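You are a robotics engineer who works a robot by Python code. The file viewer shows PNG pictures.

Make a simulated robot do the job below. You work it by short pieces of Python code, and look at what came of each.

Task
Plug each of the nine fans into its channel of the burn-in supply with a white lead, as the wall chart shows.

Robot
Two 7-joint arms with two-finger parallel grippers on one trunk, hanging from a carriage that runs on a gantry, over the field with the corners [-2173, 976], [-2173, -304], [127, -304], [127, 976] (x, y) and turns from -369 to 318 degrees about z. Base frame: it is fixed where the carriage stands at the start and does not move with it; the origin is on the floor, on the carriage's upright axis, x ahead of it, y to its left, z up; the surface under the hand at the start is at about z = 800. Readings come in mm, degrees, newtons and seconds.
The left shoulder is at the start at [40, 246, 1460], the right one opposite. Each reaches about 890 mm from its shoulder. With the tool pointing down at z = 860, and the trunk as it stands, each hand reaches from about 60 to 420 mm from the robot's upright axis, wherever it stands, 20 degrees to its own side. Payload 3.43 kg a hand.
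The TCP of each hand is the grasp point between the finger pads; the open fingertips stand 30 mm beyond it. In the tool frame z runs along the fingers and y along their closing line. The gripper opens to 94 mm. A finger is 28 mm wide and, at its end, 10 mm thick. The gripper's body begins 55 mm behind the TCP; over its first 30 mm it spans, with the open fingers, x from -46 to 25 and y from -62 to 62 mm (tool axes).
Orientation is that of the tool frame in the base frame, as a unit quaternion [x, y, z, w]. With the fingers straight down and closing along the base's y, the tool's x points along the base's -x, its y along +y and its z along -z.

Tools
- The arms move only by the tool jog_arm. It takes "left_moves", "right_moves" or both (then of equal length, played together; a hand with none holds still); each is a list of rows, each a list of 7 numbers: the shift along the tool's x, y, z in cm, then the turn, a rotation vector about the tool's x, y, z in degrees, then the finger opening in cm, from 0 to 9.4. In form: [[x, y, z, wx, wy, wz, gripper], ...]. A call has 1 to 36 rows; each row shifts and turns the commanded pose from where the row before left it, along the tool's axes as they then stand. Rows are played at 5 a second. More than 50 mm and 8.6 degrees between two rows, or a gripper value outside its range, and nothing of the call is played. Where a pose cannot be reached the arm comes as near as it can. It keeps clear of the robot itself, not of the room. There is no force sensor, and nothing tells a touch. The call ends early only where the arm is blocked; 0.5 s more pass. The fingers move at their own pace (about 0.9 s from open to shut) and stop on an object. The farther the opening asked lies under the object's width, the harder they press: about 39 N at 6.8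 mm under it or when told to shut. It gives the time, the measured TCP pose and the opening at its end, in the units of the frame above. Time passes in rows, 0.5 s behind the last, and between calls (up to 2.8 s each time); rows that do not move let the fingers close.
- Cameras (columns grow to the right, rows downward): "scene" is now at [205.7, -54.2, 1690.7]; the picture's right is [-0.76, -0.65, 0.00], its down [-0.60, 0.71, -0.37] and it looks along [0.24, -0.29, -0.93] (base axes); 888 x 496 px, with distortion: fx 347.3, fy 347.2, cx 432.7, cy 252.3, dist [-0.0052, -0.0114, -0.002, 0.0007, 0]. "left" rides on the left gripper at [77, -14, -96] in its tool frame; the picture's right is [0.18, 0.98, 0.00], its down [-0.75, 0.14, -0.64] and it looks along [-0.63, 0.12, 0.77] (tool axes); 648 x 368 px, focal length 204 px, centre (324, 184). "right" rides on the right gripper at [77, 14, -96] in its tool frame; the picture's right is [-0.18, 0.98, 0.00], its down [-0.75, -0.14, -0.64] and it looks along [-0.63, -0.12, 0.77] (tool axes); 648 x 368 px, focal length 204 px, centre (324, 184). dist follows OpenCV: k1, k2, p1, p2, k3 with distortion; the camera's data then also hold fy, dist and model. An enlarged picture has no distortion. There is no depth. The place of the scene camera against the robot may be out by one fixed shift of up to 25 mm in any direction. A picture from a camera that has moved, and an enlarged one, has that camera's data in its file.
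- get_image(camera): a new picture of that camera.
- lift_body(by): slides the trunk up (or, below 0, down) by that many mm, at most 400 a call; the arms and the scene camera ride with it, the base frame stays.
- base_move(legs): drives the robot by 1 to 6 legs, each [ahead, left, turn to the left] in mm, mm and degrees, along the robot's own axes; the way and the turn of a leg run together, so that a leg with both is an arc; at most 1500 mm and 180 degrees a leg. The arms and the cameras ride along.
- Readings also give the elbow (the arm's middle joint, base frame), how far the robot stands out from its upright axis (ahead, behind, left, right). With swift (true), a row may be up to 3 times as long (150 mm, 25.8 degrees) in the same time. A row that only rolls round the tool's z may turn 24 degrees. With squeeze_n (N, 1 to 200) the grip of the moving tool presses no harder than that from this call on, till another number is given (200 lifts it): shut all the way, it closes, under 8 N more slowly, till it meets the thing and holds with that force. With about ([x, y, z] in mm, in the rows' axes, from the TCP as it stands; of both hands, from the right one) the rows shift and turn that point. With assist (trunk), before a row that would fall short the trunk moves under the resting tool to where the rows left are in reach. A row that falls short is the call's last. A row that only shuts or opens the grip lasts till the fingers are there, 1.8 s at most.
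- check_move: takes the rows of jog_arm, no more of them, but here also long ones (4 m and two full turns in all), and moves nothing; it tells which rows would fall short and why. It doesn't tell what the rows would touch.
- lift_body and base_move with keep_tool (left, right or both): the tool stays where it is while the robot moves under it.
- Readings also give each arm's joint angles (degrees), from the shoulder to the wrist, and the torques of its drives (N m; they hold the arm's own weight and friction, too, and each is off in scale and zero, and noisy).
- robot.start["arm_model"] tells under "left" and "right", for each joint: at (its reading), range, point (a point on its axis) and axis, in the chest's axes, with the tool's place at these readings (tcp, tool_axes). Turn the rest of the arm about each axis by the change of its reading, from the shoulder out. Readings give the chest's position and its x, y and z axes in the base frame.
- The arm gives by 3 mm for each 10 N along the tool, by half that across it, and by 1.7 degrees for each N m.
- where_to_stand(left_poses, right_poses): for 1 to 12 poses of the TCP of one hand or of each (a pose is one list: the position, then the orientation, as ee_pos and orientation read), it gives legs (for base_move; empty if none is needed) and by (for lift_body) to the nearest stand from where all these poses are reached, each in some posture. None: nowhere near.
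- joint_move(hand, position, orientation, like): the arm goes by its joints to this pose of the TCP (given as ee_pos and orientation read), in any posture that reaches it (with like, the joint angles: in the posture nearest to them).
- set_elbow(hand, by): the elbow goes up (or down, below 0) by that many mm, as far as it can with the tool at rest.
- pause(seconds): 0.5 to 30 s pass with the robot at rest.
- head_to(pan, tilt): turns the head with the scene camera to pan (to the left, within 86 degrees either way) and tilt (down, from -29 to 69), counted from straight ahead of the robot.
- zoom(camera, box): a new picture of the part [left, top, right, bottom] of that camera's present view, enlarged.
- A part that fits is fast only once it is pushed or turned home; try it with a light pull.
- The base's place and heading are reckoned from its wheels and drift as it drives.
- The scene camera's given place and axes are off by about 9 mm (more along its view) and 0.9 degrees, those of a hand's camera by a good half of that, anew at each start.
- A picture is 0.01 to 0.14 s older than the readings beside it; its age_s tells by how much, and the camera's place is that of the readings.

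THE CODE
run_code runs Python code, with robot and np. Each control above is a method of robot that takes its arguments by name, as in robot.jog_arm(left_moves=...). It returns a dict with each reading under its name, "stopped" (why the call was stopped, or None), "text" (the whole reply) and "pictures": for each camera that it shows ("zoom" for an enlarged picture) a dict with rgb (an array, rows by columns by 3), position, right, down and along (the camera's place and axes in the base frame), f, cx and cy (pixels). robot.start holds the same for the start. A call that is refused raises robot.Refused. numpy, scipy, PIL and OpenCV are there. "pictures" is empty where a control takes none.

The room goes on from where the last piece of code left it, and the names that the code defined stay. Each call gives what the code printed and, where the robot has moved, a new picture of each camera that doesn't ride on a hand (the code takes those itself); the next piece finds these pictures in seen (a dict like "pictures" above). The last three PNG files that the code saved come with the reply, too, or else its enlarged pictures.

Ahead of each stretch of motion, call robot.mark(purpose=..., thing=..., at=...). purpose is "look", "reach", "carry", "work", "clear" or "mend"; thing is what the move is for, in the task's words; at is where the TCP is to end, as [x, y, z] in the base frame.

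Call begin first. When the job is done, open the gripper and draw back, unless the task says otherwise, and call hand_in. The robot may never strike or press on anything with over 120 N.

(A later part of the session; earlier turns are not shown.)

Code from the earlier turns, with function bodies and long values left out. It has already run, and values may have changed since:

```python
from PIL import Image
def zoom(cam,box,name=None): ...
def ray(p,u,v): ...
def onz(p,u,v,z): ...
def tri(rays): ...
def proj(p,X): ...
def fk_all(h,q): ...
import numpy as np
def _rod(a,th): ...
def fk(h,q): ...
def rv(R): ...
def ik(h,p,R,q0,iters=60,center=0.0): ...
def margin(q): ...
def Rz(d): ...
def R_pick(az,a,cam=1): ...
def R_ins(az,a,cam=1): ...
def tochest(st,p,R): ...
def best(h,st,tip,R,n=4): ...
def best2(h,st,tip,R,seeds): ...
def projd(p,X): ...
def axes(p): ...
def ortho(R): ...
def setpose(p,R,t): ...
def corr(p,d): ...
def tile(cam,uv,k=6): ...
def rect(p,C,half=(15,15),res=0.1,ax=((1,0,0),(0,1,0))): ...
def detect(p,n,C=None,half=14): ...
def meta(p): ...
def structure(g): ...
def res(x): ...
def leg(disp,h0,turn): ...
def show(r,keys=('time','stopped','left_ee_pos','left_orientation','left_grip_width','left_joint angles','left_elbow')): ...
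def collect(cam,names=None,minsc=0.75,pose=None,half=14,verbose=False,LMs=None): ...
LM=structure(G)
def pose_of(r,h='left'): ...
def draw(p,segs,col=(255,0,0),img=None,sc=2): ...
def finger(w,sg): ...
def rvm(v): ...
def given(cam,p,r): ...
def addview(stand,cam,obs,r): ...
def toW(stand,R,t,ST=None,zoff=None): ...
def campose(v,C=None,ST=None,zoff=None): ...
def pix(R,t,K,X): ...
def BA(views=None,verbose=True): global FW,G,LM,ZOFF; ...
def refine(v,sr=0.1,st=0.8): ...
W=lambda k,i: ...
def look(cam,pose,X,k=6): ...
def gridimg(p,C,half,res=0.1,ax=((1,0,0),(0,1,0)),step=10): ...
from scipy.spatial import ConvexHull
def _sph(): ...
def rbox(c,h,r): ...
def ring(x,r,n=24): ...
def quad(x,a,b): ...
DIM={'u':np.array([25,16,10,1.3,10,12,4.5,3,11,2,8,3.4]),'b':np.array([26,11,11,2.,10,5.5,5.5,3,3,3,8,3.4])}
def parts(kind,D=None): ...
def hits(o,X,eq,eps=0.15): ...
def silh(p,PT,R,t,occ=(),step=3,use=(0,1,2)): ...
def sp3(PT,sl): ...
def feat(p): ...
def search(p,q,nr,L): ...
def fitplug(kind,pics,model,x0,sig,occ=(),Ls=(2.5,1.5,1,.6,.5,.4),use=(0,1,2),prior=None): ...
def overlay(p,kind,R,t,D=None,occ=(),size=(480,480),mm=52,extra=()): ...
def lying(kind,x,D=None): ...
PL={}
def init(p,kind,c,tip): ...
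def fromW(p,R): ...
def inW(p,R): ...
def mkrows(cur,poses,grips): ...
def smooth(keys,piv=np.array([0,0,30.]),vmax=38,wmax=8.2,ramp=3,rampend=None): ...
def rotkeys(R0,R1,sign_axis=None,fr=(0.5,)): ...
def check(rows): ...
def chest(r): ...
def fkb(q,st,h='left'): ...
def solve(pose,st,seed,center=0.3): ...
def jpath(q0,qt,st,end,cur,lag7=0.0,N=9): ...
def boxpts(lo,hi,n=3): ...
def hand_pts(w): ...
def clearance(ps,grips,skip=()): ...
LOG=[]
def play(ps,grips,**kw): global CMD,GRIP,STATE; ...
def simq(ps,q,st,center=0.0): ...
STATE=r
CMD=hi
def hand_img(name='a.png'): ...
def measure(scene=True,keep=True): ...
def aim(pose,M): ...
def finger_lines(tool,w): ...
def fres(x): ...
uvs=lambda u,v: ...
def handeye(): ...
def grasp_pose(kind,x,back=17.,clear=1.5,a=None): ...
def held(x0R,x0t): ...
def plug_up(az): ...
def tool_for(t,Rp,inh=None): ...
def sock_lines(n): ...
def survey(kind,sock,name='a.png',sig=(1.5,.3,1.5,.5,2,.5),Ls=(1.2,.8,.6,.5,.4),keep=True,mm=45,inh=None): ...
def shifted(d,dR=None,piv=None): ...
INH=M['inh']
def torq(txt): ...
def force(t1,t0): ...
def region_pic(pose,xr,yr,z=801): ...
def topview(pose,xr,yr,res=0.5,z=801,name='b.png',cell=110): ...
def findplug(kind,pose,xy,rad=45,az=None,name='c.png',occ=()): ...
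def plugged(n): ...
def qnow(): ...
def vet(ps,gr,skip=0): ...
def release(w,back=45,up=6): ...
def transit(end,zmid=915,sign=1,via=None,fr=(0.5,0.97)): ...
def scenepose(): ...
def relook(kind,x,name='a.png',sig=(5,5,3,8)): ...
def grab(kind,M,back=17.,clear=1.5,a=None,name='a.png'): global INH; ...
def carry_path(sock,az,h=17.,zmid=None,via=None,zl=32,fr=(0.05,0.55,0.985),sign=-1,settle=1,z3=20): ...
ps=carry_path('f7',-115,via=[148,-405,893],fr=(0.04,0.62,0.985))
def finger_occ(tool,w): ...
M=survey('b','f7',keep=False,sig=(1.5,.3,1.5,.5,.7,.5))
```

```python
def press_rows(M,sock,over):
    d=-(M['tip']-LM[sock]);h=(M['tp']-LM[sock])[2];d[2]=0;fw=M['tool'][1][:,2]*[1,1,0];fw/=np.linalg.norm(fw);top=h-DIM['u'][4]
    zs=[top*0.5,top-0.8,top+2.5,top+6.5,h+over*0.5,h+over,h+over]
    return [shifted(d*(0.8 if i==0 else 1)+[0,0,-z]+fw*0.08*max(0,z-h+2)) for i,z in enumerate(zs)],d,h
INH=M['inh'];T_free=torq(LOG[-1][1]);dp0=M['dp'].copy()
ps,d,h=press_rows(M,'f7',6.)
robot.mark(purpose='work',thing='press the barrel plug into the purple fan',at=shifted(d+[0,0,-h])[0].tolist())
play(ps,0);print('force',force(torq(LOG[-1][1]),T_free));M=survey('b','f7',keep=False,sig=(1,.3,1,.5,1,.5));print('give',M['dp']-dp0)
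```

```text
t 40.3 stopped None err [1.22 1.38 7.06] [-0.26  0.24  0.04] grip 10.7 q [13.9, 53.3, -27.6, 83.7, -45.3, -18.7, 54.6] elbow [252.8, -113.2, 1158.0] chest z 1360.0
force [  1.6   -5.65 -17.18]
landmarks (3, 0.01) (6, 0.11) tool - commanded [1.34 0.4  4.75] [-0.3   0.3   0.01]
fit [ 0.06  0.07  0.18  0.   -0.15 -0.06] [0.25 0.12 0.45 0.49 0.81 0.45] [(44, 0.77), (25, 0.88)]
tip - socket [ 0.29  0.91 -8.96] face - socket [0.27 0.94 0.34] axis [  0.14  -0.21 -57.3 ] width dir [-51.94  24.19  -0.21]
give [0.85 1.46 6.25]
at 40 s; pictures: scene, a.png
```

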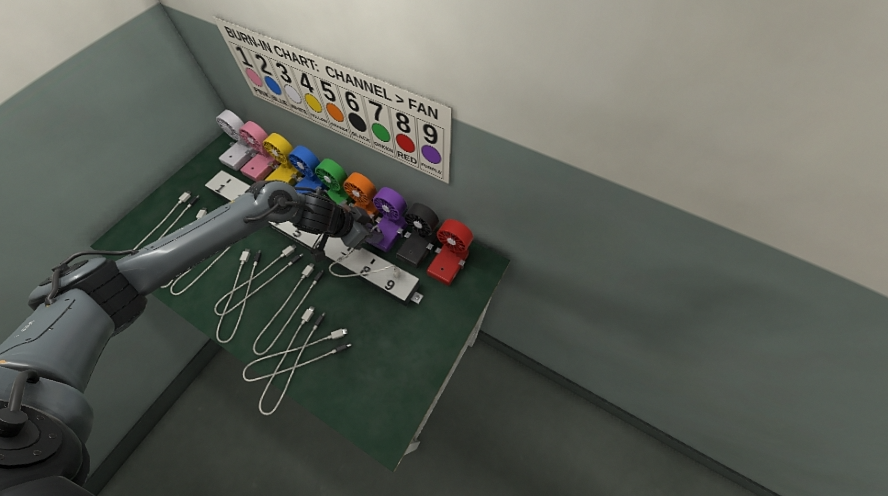

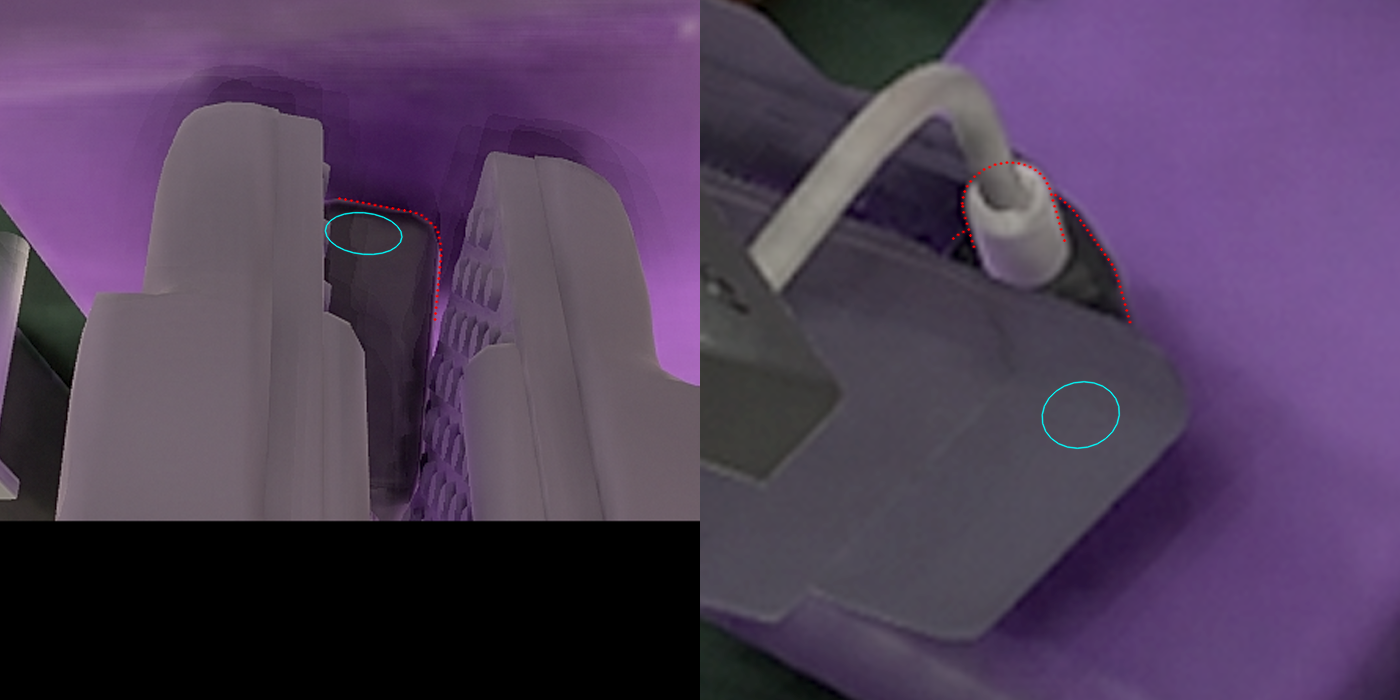

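```python
def home_pull(M,dp0,extra=2.,pull=1.3):
    give=(M['dp']-dp0)[2];fw=M['tool'][1][:,2]*[1,1,0];fw/=np.linalg.norm(fw);gap=max(0,M['tp'][2]-M['sockz'])
    up=give-min(gap,extra)+pull;e=[0,0,-extra]+fw*0.08*extra;u=[0,0,up]-fw*0.08*(give+1)
    return [shifted(e)]*2*(extra>0)+[shifted((np.array(e)+u)/2*[1,1,1]),shifted(u),shifted(u)]
M['sockz']=LM['f7'][2];play(home_pull(M,dp0),0);print('force',force(torq(LOG[-1][1]),T_free));M=survey('b','f7',keep=False,sig=(1,.3,1,.5,1,.5));print('give',M['dp']-dp0)
```

```text
t 41.5 stopped None err [ 0.67  0.55 -0.06] [ 0.02 -0.15  0.14] grip 10.7 q [14.2, 53.3, -27.7, 83.8, -45.8, -19.4, 54.9] elbow [255.4, -111.6, 1156.3] chest z 1359.4
force [-1.16  0.96  2.53]
landmarks (3, 0.01) (6, 0.07) tool - commanded [ 0.75 -0.4  -2.29] [ 0.02 -0.11  0.18]
fit [ 0.07  0.08  0.16  0.   -0.1  -0.04] [0.25 0.11 0.45 0.49 0.81 0.45] [(44, 0.8), (25, 0.76)]
tip - socket [ 0.32  0.83 -8.98] face - socket [0.24 0.82 0.32] axis [  0.51   0.07 -57.3 ] width dir [-52.01  24.04  -0.43]
give [ 0.26  0.66 -0.79]
at 42 s; pictures: scene, a.png
```

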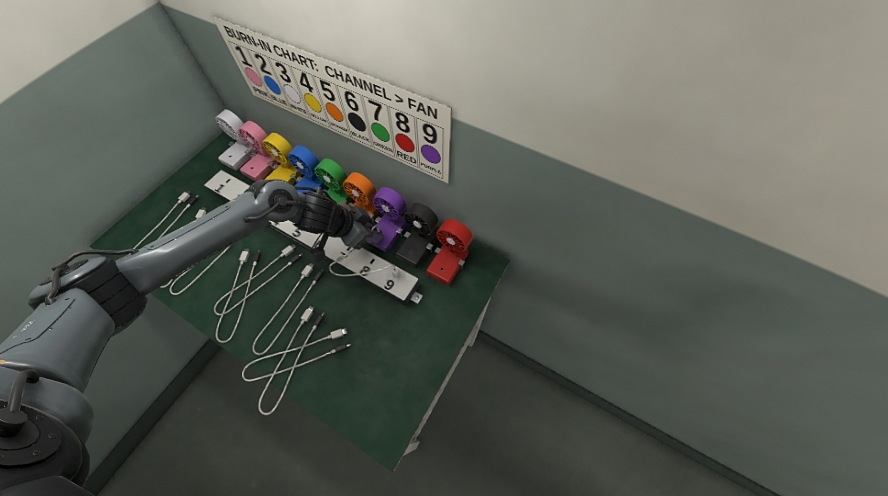

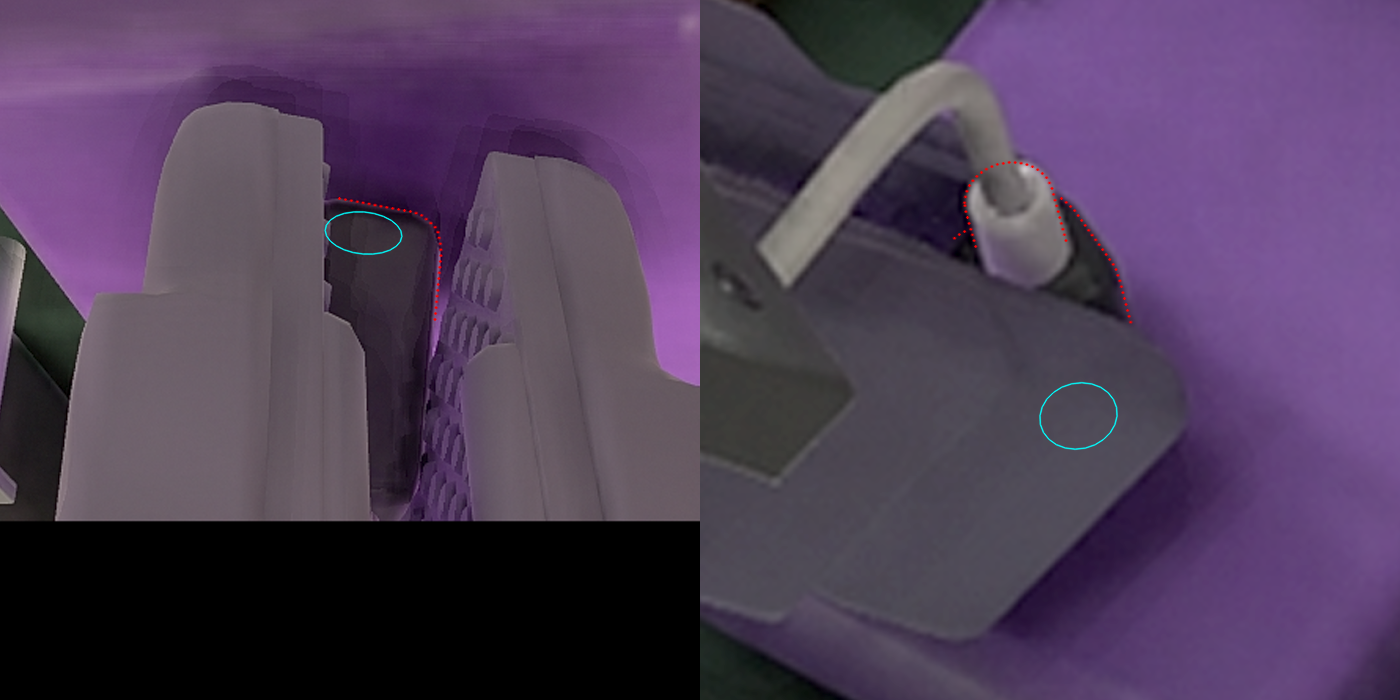

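```python
release(24);plugged('f7');sp_=scenepose();hand_img('b.png');topview(sp_,(-120,380),(-620,-120),0.55,name='c.png',z=810)
```

```text
t 43.2 stopped None err [-1.24  0.23  0.89] [ 0.   -0.12  0.19] grip 23.8 q [9.7, 60.3, -23.1, 93.7, -49.2, -18.7, 62.3] elbow [280.9, -92.0, 1187.1] chest z 1359.7
at 43 s; pictures: scene, b.png, c.png
```

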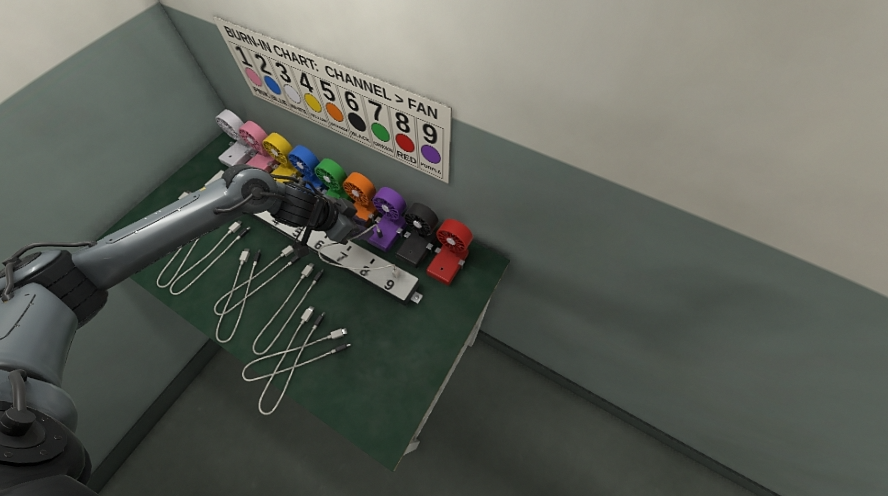

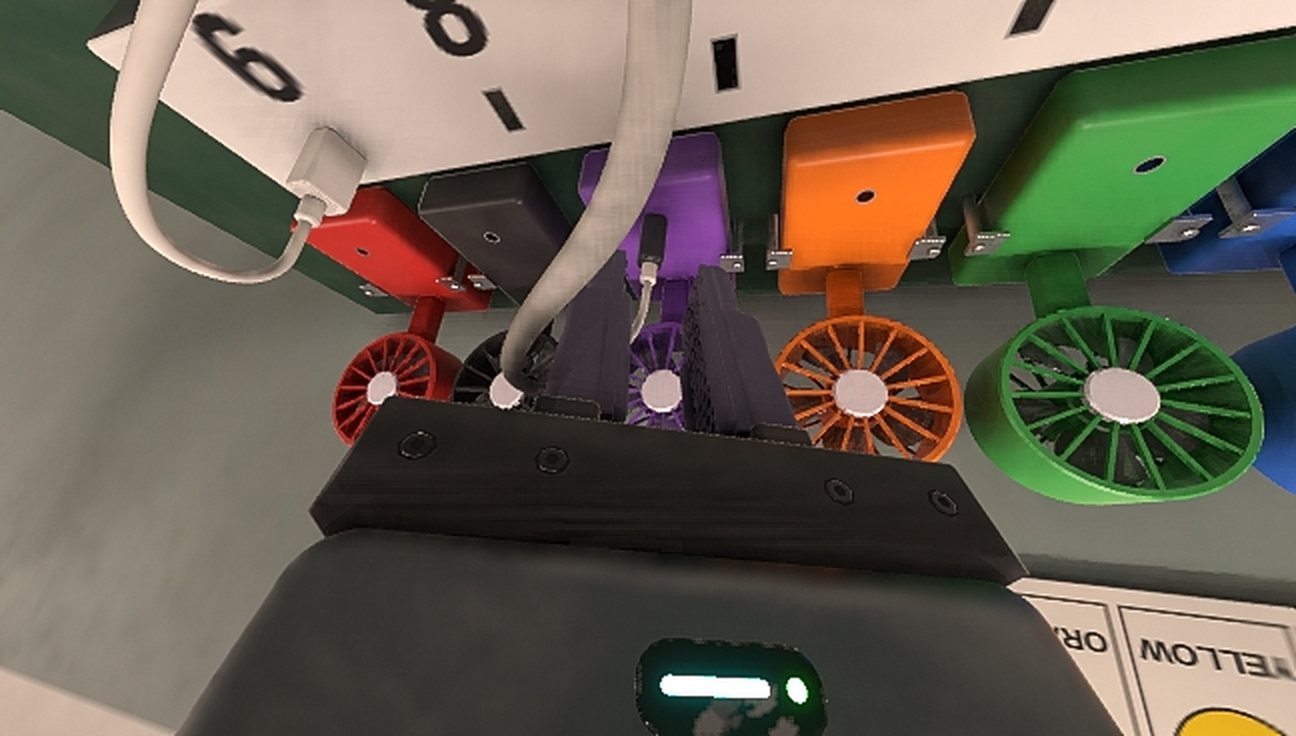

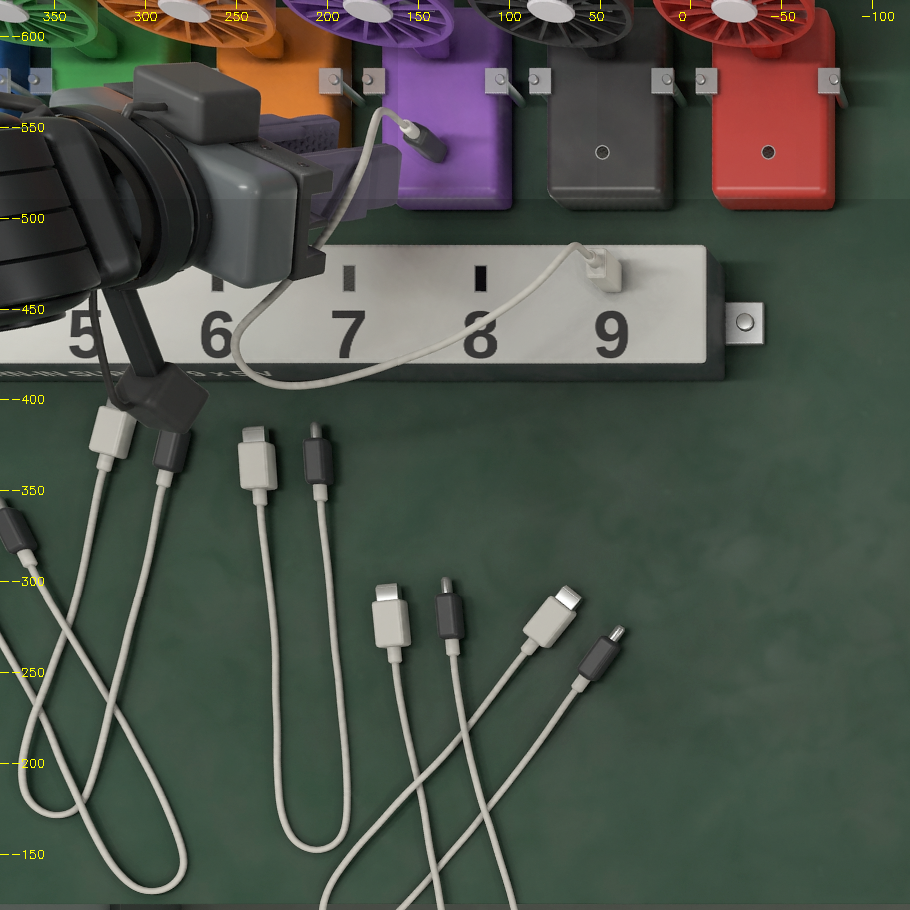

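```python
M=measure(keep=False);ph=setpose(robot.get_image(camera='left')['pictures']['left'],*M['left'])
top=[(400,125),(383,112),(372,130),(360,175),(340,215),(320,245),(278,287),(245,320),(236,350),(250,375),(290,386),(340,380),(400,362),(460,335),(510,302),(550,265),(575,244),(592,255)]
Xs=np.array([[380-u*0.55,-620+v*0.55,810] for u,v in top]);tt=np.linspace(0,len(Xs)-1,400);Xs=np.stack([np.interp(tt,np.arange(len(Xs)),Xs[:,i]) for i in range(3)],1);o=M['scene'][1]
for u,v in[(645,305),(515,350),(570,280),(635,180),(660,10),(160,10),(125,150),(170,250),(240,278),(300,235)]:
    rr=ray(ph,u/2,v/2);res_=[tri([rr,(o,(X-o)/np.linalg.norm(X-o))]) for X in Xs];e=np.array([a[1][0] for a in res_])
    print((u,v),[res_[i][0].round().tolist() for i in range(1,399) if e[i]<e[i-1] and e[i]<=e[i+1] and e[i]<1.5 and 800<res_[i][0][2]<960])
st=chest(STATE)
for xy in((20,-270),(110,-280),(230,-350)):
    row=[]
    for az in range(-30,-331,-20):
        pose=grasp_pose('b',np.r_[xy,800.8,az]);bs=[]
        for sd in([-9,60,-70,110,55,-27,-150],[21,65,-72,93,-22,31,-158],[50,60,-100,80,-50,60,-160],[50,60,-60,80,-70,40,150],[60,30,-60,60,-60,-60,120],[10,60,-60,100,40,-60,120]):
            q,e,_=solve(pose,st,sd)
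            if e<1: bs.append((int(margin(q)),int(q[6])))
        row.append((az,max(bs) if bs else None))
    print(xy,row)
```

```text
landmarks (6, 0.06) (5, 0.08) tool - commanded [ 0.47  0.1  -1.01] [-0.   -0.11  0.21]
(645, 305) [[136.0, -529.0, 868.0], [142.0, -510.0, 879.0]]
(515, 350) [[152.0, -427.0, 932.0]]
(570, 280) [[167.0, -411.0, 932.0]]
(635, 180) [[175.0, -405.0, 927.0]]
(660, 10) [[179.0, -396.0, 925.0]]
(160, 10) [[167.0, -385.0, 939.0], [118.0, -395.0, 903.0]]
(125, 150) [[166.0, -387.0, 943.0], [89.0, -406.0, 906.0]]
(170, 250) [[166.0, -389.0, 945.0], [57.0, -427.0, 906.0]]
(240, 278) [[167.0, -390.0, 946.0], [38.0, -449.0, 898.0], [28.0, -453.0, 895.0]]
(300, 235) [[168.0, -391.0, 943.0], [47.0, -453.0, 881.0], [34.0, -460.0, 874.0]]
(20, -270) [(-30, (4, -166)), (-50, (7, -164)), (-70, (14, -155)), (-90, (19, -144)), (-110, (30, -137)), (-130, (34, -137)), (-150, (29, -142)), (-170, (18, -153)), (-190, (11, 160)), (-210, (12, 149)), (-230, (9, 136)), (-250, (2, 127)), (-270, None), (-290, None), (-310, None), (-330, None)]
(110, -280) [(-30, (7, -164)), (-50, (14, -154)), (-70, (16, -140)), (-90, (22, -129)), (-110, (32, -125)), (-130, (43, -128)), (-150, (35, -136)), (-170, (22, -149)), (-190, (12, 148)), (-210, (14, 137)), (-230, None), (-250, None), (-270, None), (-290, None), (-310, None), (-330, None)]
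(230, -350) [(-30, (22, 7)), (-50, (17, -125)), (-70, (26, -112)), (-90, (33, -108)), (-110, (41, -109)), (-130, (49, -114)), (-150, (52, -117)), (-170, (25, -115)), (-190, None), (-210, None), (-230, None), (-250, None), (-270, None), (-290, (4, 0)), (-310, (3, 27)), (-330, None)]
at 43 s; pictures: 887_zoom.png, 888_zoom.png, 889_zoom.png
```

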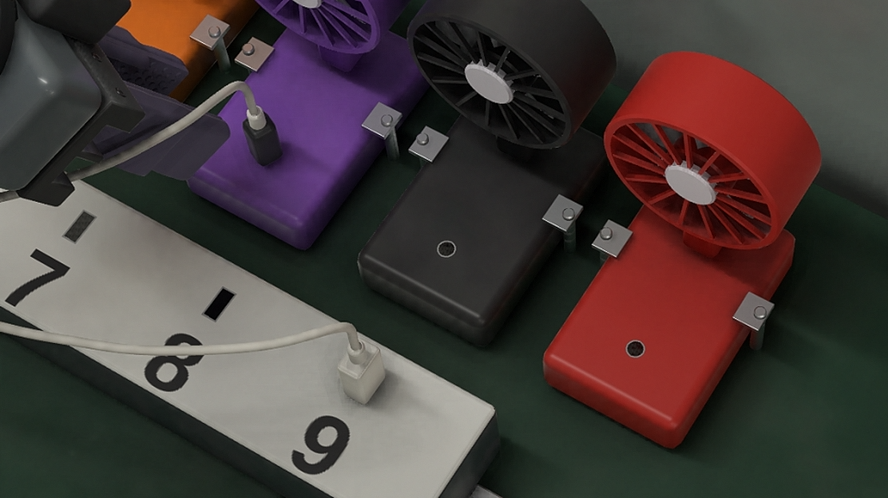

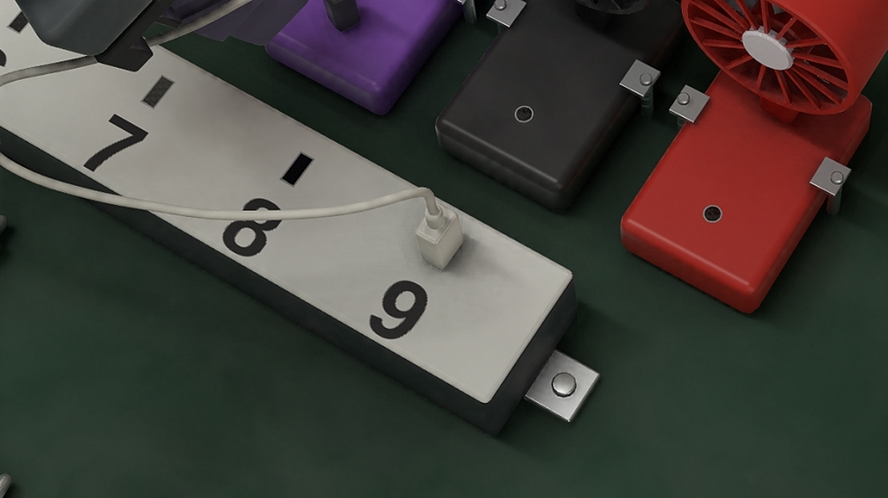

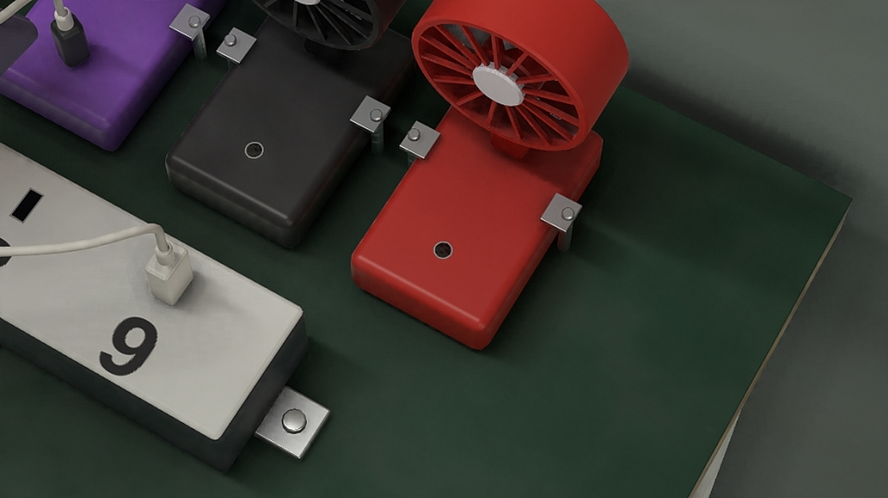

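```python
def transit(end,vias,fr,sign=1,r_end=3,ramp=2):
    piv=np.array([0,0,30.]);Rs=rotkeys(CMD[1],end[1],np.array([0,0,sign*1.]),fr)
    keys=[CMD]+[(np.array(X,float)-R@piv,R) for X,R in zip(vias,Rs)]+[end]
    return smooth(keys,piv=piv,vmax=38,wmax=8.4,ramp=ramp,rampend=r_end)
def tipnow(): return CMD[0]+CMD[1]@[0,0,30.]
pg,Rg=grasp_pose('u',PL['u',7]);end=fromW(pg+[0,0,18],Rg);B=end[0]+end[1]@[0,0,30.]
X1=tipnow()-CMD[1][:,2]*70;print(tipnow(),X1,B)
ps=transit(end,[X1,[205,-370,975],B+[2,-4,35]],(0.0,0.42,0.96));ok=vet(ps,27)
print([ (i,(p+R@[0,0,30]).round().tolist()) for i,(p,R) in enumerate(ps)][:16])
if ok:
    robot.mark(purpose='reach',thing='USB plug of the white lead for channel 7',at=fromW(pg,Rg)[0].tolist())
    play(ps,27);M=relook('u',PL['u',7]);hand_img('b.png');topview(M['scene'],(-120,380),(-620,-120),0.55,name='c.png',z=810)
```

```text
[ 148.67 -503.31  881.51] [ 163.76 -471.39  941.95] [ 171.6  -279.85  828.63]
23 rows; every row is in reach {'finger': (19.5, 'table', 22), 'body': (33.9, 'table', 22), 'cam': (112.6, 'supply', 0)}
[(0, [152.0, -496.0, 898.0]), (1, [160.0, -481.0, 931.0]), (2, [167.0, -464.0, 946.0]), (3, [173.0, -451.0, 953.0]), (4, [180.0, -438.0, 959.0]), (5, [187.0, -425.0, 964.0]), (6, [193.0, -412.0, 968.0]), (7, [198.0, -399.0, 972.0]), (8, [202.0, -387.0, 974.0]), (9, [205.0, -376.0, 975.0]), (10, [205.0, -366.0, 975.0]), (11, [204.0, -356.0, 972.0]), (12, [201.0, -346.0, 966.0]), (13, [198.0, -336.0, 958.0]), (14, [194.0, -326.0, 948.0]), (15, [190.0, -316.0, 936.0])]
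t 48.4 stopped None err [-0.97 -0.71 -0.33] [0.11 0.2  0.11] grip 26.9 q [-26.5, 67.7, -58.7, 106.1, 59.8, -14.8, -123.0] elbow [298.9, 15.7, 1218.1] chest z 1359.8
landmarks (2, 0.02) (15, 0.15) tool - commanded [-0.55 -1.45 -1.22] [0.18 0.19 0.3 ]
hand camera [ 171.15 -290.51  800.41  -84.55] [0.09 0.31 0.54 0.19] [(152, 0.93)] shift [ 0.21  0.22  0.11 -0.13]
at 48 s; pictures: scene, a.png, b.png, c.png
```

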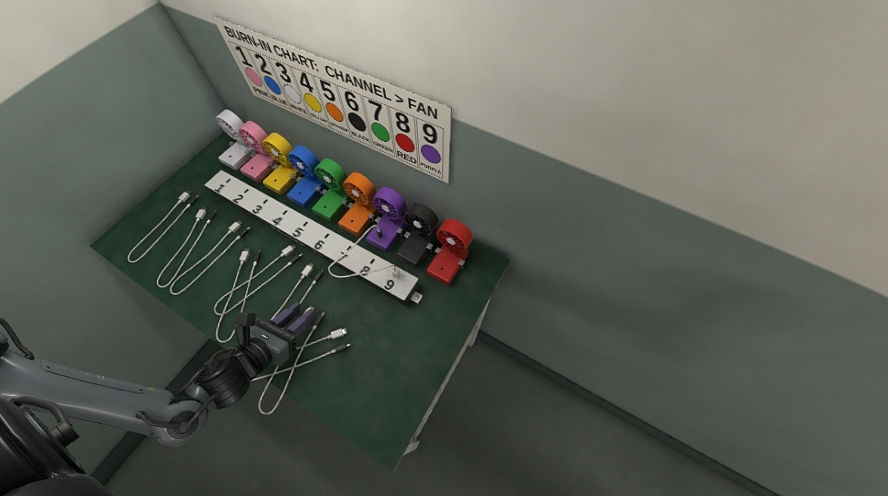

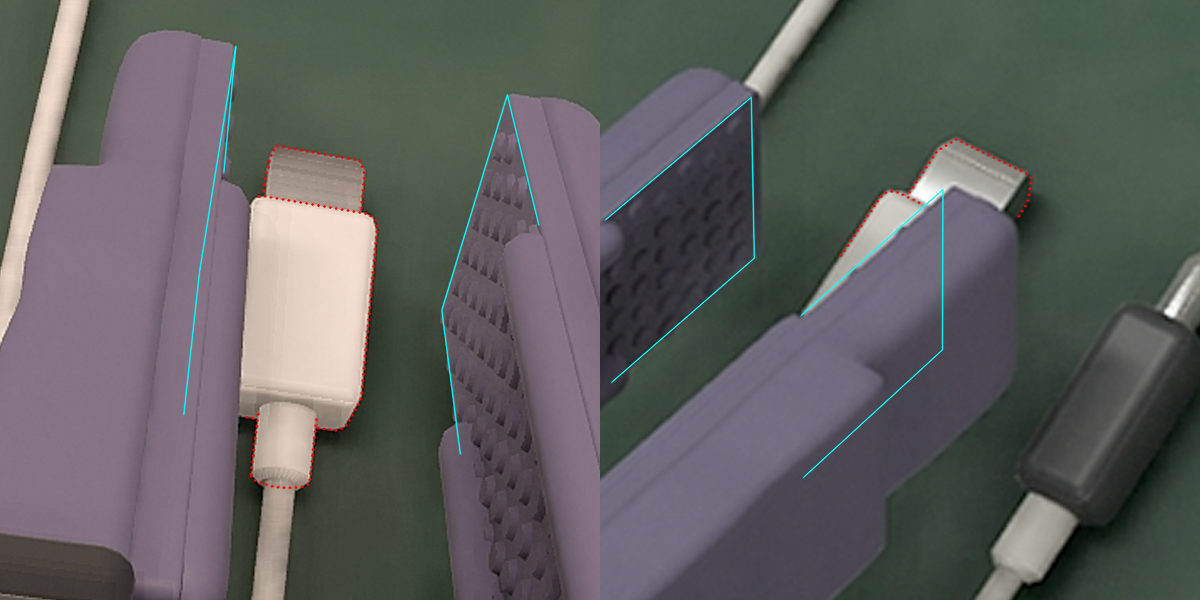

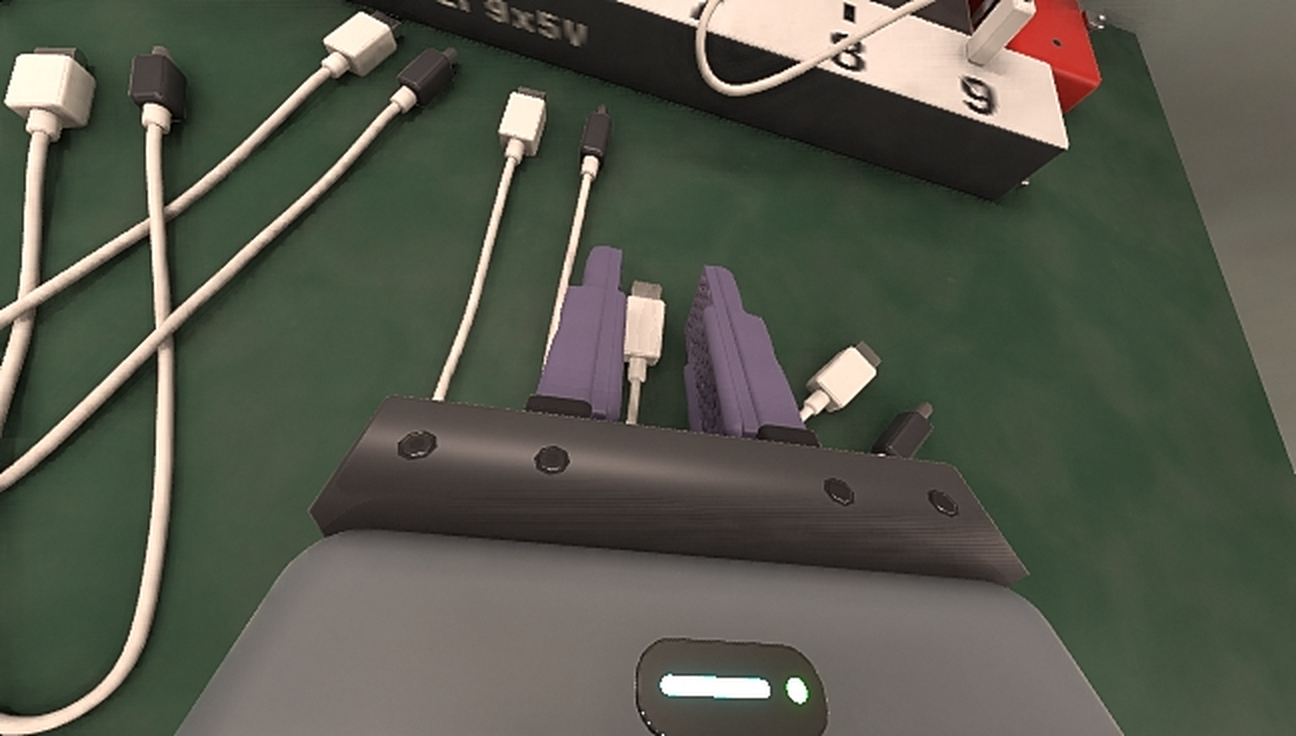

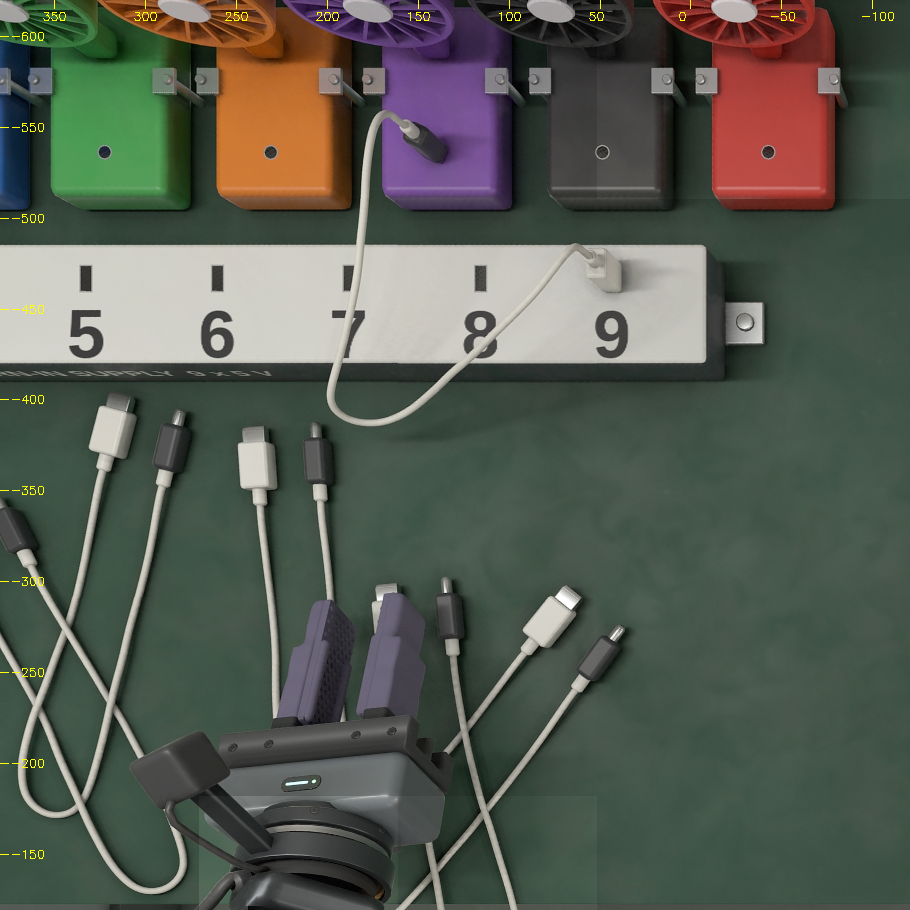

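```python
def cable3d(M,top,handpts,x1=380,y0=-620,res=0.55,z=810):
    ph=setpose(robot.get_image(camera='left')['pictures']['left'],*M['left'])
    Xs=np.array([[x1-u*res,y0+v*res,z] for u,v in top]);tt=np.linspace(0,len(Xs)-1,400);Xs=np.stack([np.interp(tt,np.arange(len(Xs)),Xs[:,i]) for i in range(3)],1);o=M['scene'][1]
    for u,v in handpts:
        rr=ray(ph,u/2,v/2);res_=[tri([rr,(o,(X-o)/np.linalg.norm(X-o))]) for X in Xs];e=np.array([a[1][0] for a in res_])
        print((u,v),[res_[i][0].round().tolist() for i in range(1,399) if e[i]<e[i-1] and e[i]<=e[i+1] and e[i]<1.5 and 790<res_[i][0][2]<1000])
cable3d(M,[(400,125),(383,113),(370,135),(362,200),(356,270),(343,335),(331,390),(340,415),(370,424),(410,410),(470,355),(520,300),(560,255),(577,244)],[(712,5),(700,45),(730,91),(790,73),(850,40),(915,5)])
grab('u',M)
ps=carry_path('c7',180,via=[205,-385,872],zl=16,fr=(0.03,0.5,0.97),z3=18);vet(ps,0,2)
print([(p+R@INH[0]).round().tolist() for p,R in ps])
```

```text
(712, 5) [[174.0, -394.0, 854.0]]
(700, 45) [[174.0, -384.0, 845.0]]
(730, 91) [[157.0, -386.0, 830.0]]
(790, 73) [[135.0, -392.0, 840.0]]
(850, 40) [[117.0, -399.0, 854.0]]
(915, 5) [[99.0, -406.0, 868.0]]
t 50.0 stopped None err [ 2.09  0.32 -0.86] [-0.1   0.17  0.19] grip 14.6 q [-26.0, 65.3, -58.9, 102.1, 59.2, -12.6, -122.3] elbow [295.7, 24.4, 1202.2] chest z 1359.8
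landmarks (1, 0.0) None tool - commanded [ 2.11  0.39 -0.44] [-0.05  0.14  0.18]
in hand [ 0.62  0.15 -0.14 -0.12  0.83  0.12] [(101, 0.95)] [-1.35 -0.15 43.33]
17 rows; every row is in reach {'finger': (21.4, 'supply', 14), 'body': (47.9, 'head6', 14), 'cam': (74.2, 'supply', 13)}
[[175.0, -293.0, 817.0], [178.0, -303.0, 830.0], [183.0, -315.0, 841.0], [189.0, -330.0, 851.0], [196.0, -346.0, 860.0], [201.0, -361.0, 867.0], [204.0, -376.0, 871.0], [205.0, -388.0, 872.0], [203.0, -400.0, 872.0], [199.0, -411.0, 872.0], [195.0, -422.0, 872.0], [189.0, -431.0, 873.0], [184.0, -441.0, 873.0], [180.0, -449.0, 873.0], [178.0, -456.0, 864.0], [177.0, -458.0, 855.0], [177.0, -458.0, 855.0]]
at 50 s; pictures: scene, a.png
```

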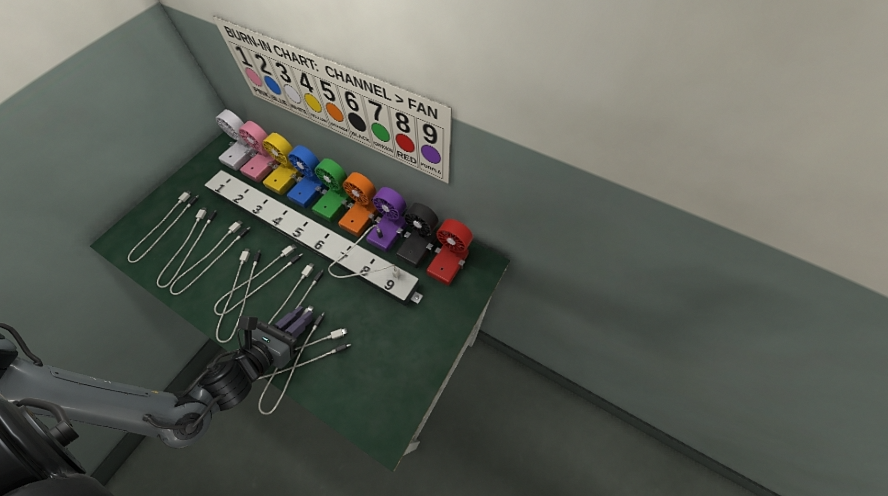

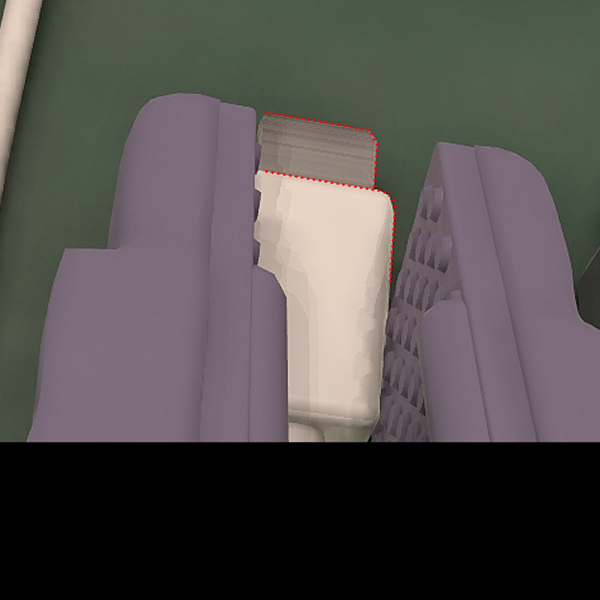

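```python
robot.mark(purpose='carry',thing='USB plug of the white lead to channel 7',at=ps[-1][0].tolist())
play(ps,0);M=survey('u','c7',sig=(1.5,.3,1.5,.5,1,.5));hand_img('b.png');topview(M['scene'],(-120,380),(-620,-120),0.55,name='c.png',z=810)
```

```text
t 53.7 stopped None err [-2.36  0.24  0.08] [ 0.09 -0.1   0.  ] grip 14.6 q [43.3, 55.3, -51.6, 54.8, -78.9, 10.2, -10.9] elbow [257.1, -195.1, 1218.2] chest z 1361.3
landmarks (3, 0.02) (9, 0.16) tool - commanded [-0.65 -0.61 -1.43] [ 0.14 -0.04  0.13]
fit [ 0.73 -0.23 -0.87  0.06 -0.18 -0.3 ] [0.11 0.07 0.15 0.47 0.48 0.33] [(101, 0.73), (70, 0.64)]
tip - socket [-1.45 -0.83  5.52] face - socket [-1.49 -0.81 14.82] axis [  0.22  -0.17 -57.3 ] width dir [-0.07 57.3  -0.17]
at 54 s; pictures: scene, a.png, b.png, c.png
```

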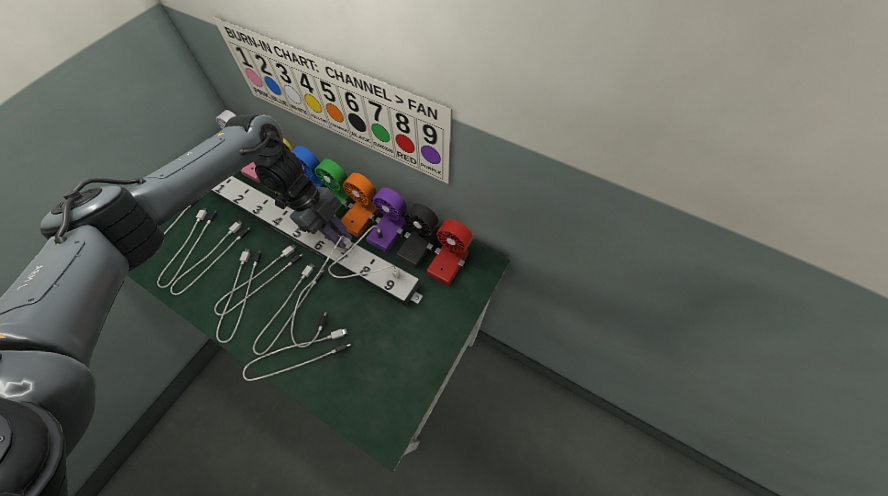

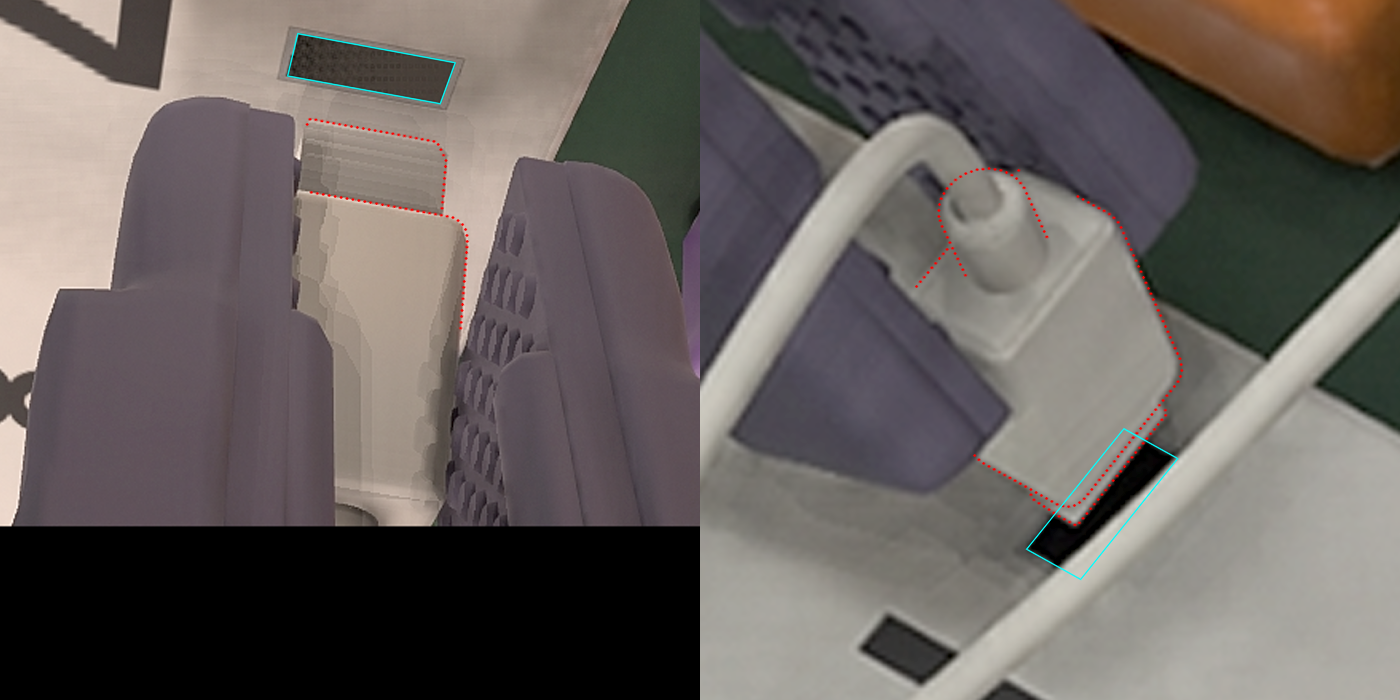

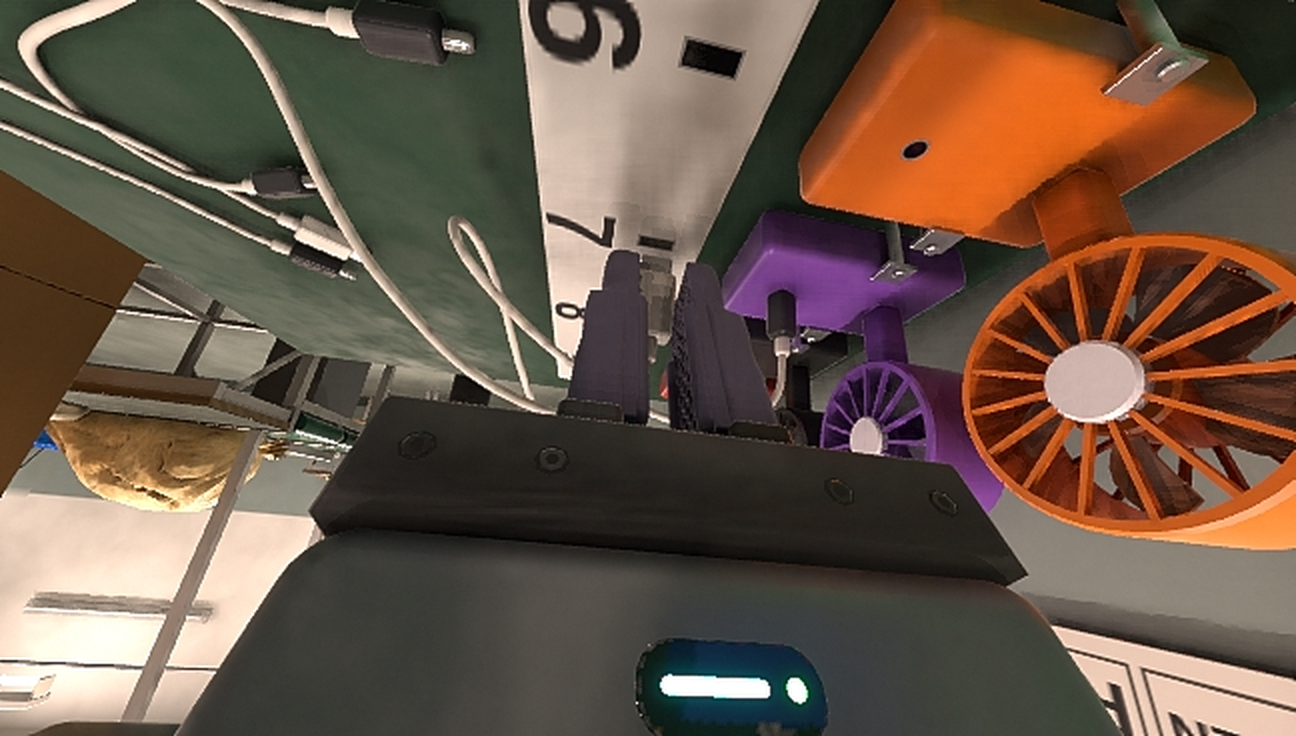

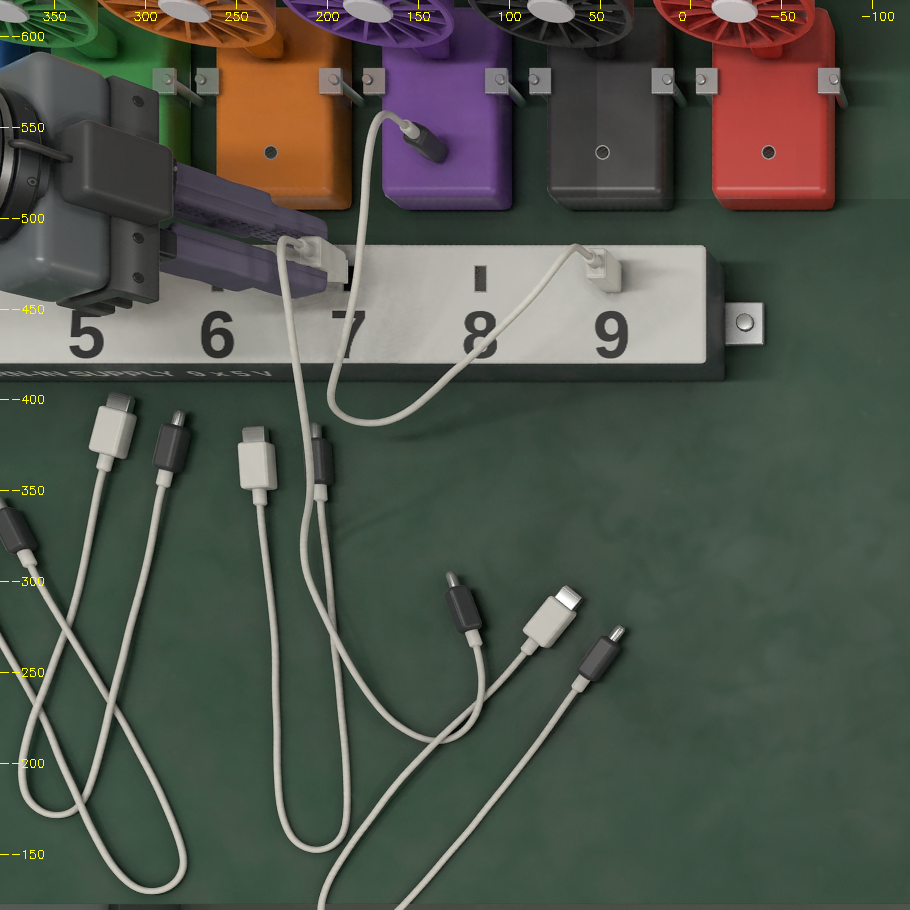

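```python
def insert(kind,M,sock,over=7.5,pull=1.4,name='a.png',bias=None,what=''):
    global INH
    INH=M['inh'];T0_=torq(LOG[-1][1]);dp0=M['dp'].copy()
    fw=M['tool'][1][:,2]*[1,1,0];fw/=np.linalg.norm(fw)
    if bias is None: bias=np.zeros(3) if kind=='u' else -0.5*fw+[0,0,0.2]
    d=-(M['tip']-LM[sock]-bias);h=(M['tp']-LM[sock]-bias)[2];d[2]=0;top=h-9.3
    zs=[top*0.5,top-0.8,top+2.5,top+6.5,h+over*0.45,h+over,h+over,h+over*0.4,h-pull,h-pull]
    ps=[shifted(d*(0.85 if i==0 else 1)+[0,0,-z]+fw*0.09*max(0,z-h+(2 if i<7 else 0))) for i,z in enumerate(zs)]
    robot.mark(purpose='work',thing='press the plug home and pull lightly: '+what,at=shifted(d+[0,0,-h])[0].tolist())
    play(ps,0);print('force',force(torq(LOG[-1][1]),T0_))
    M2=survey(kind,sock,name=name,keep=False,sig=(1,.3,1,.5,1,.5));print('give',M2['dp']-dp0);return M2
M=insert('u',M,'c7',what='channel 7')
```

```text
t 55.7 stopped None err [-2.12  0.31 -2.59] [ 0.34 -0.1   0.06] grip 14.6 q [47.3, 55.2, -61.5, 52.7, -74.7, 15.8, -10.5] elbow [255.8, -206.3, 1222.5] chest z 1359.1
force [ 2.88 -5.16 -3.2 ]
landmarks (2, 0.02) (6, 0.09) tool - commanded [-0.25 -0.97 -3.49] [ 0.26 -0.01  0.01]
fit [-0.48  0.09  0.04 -0.    0.32 -0.1 ] [0.27 0.1  0.3  0.49 0.83 0.41] [(25, 0.76), (54, 0.59)]
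tip - socket [ 0.37 -0.12 -9.46] face - socket [ 0.39 -0.1  -0.16] axis [ -0.12  -0.14 -57.3 ] width dir [ 0.05 57.3  -0.14]
give [ 0.4  -0.35 -2.06]
at 56 s; pictures: scene, a.png
```

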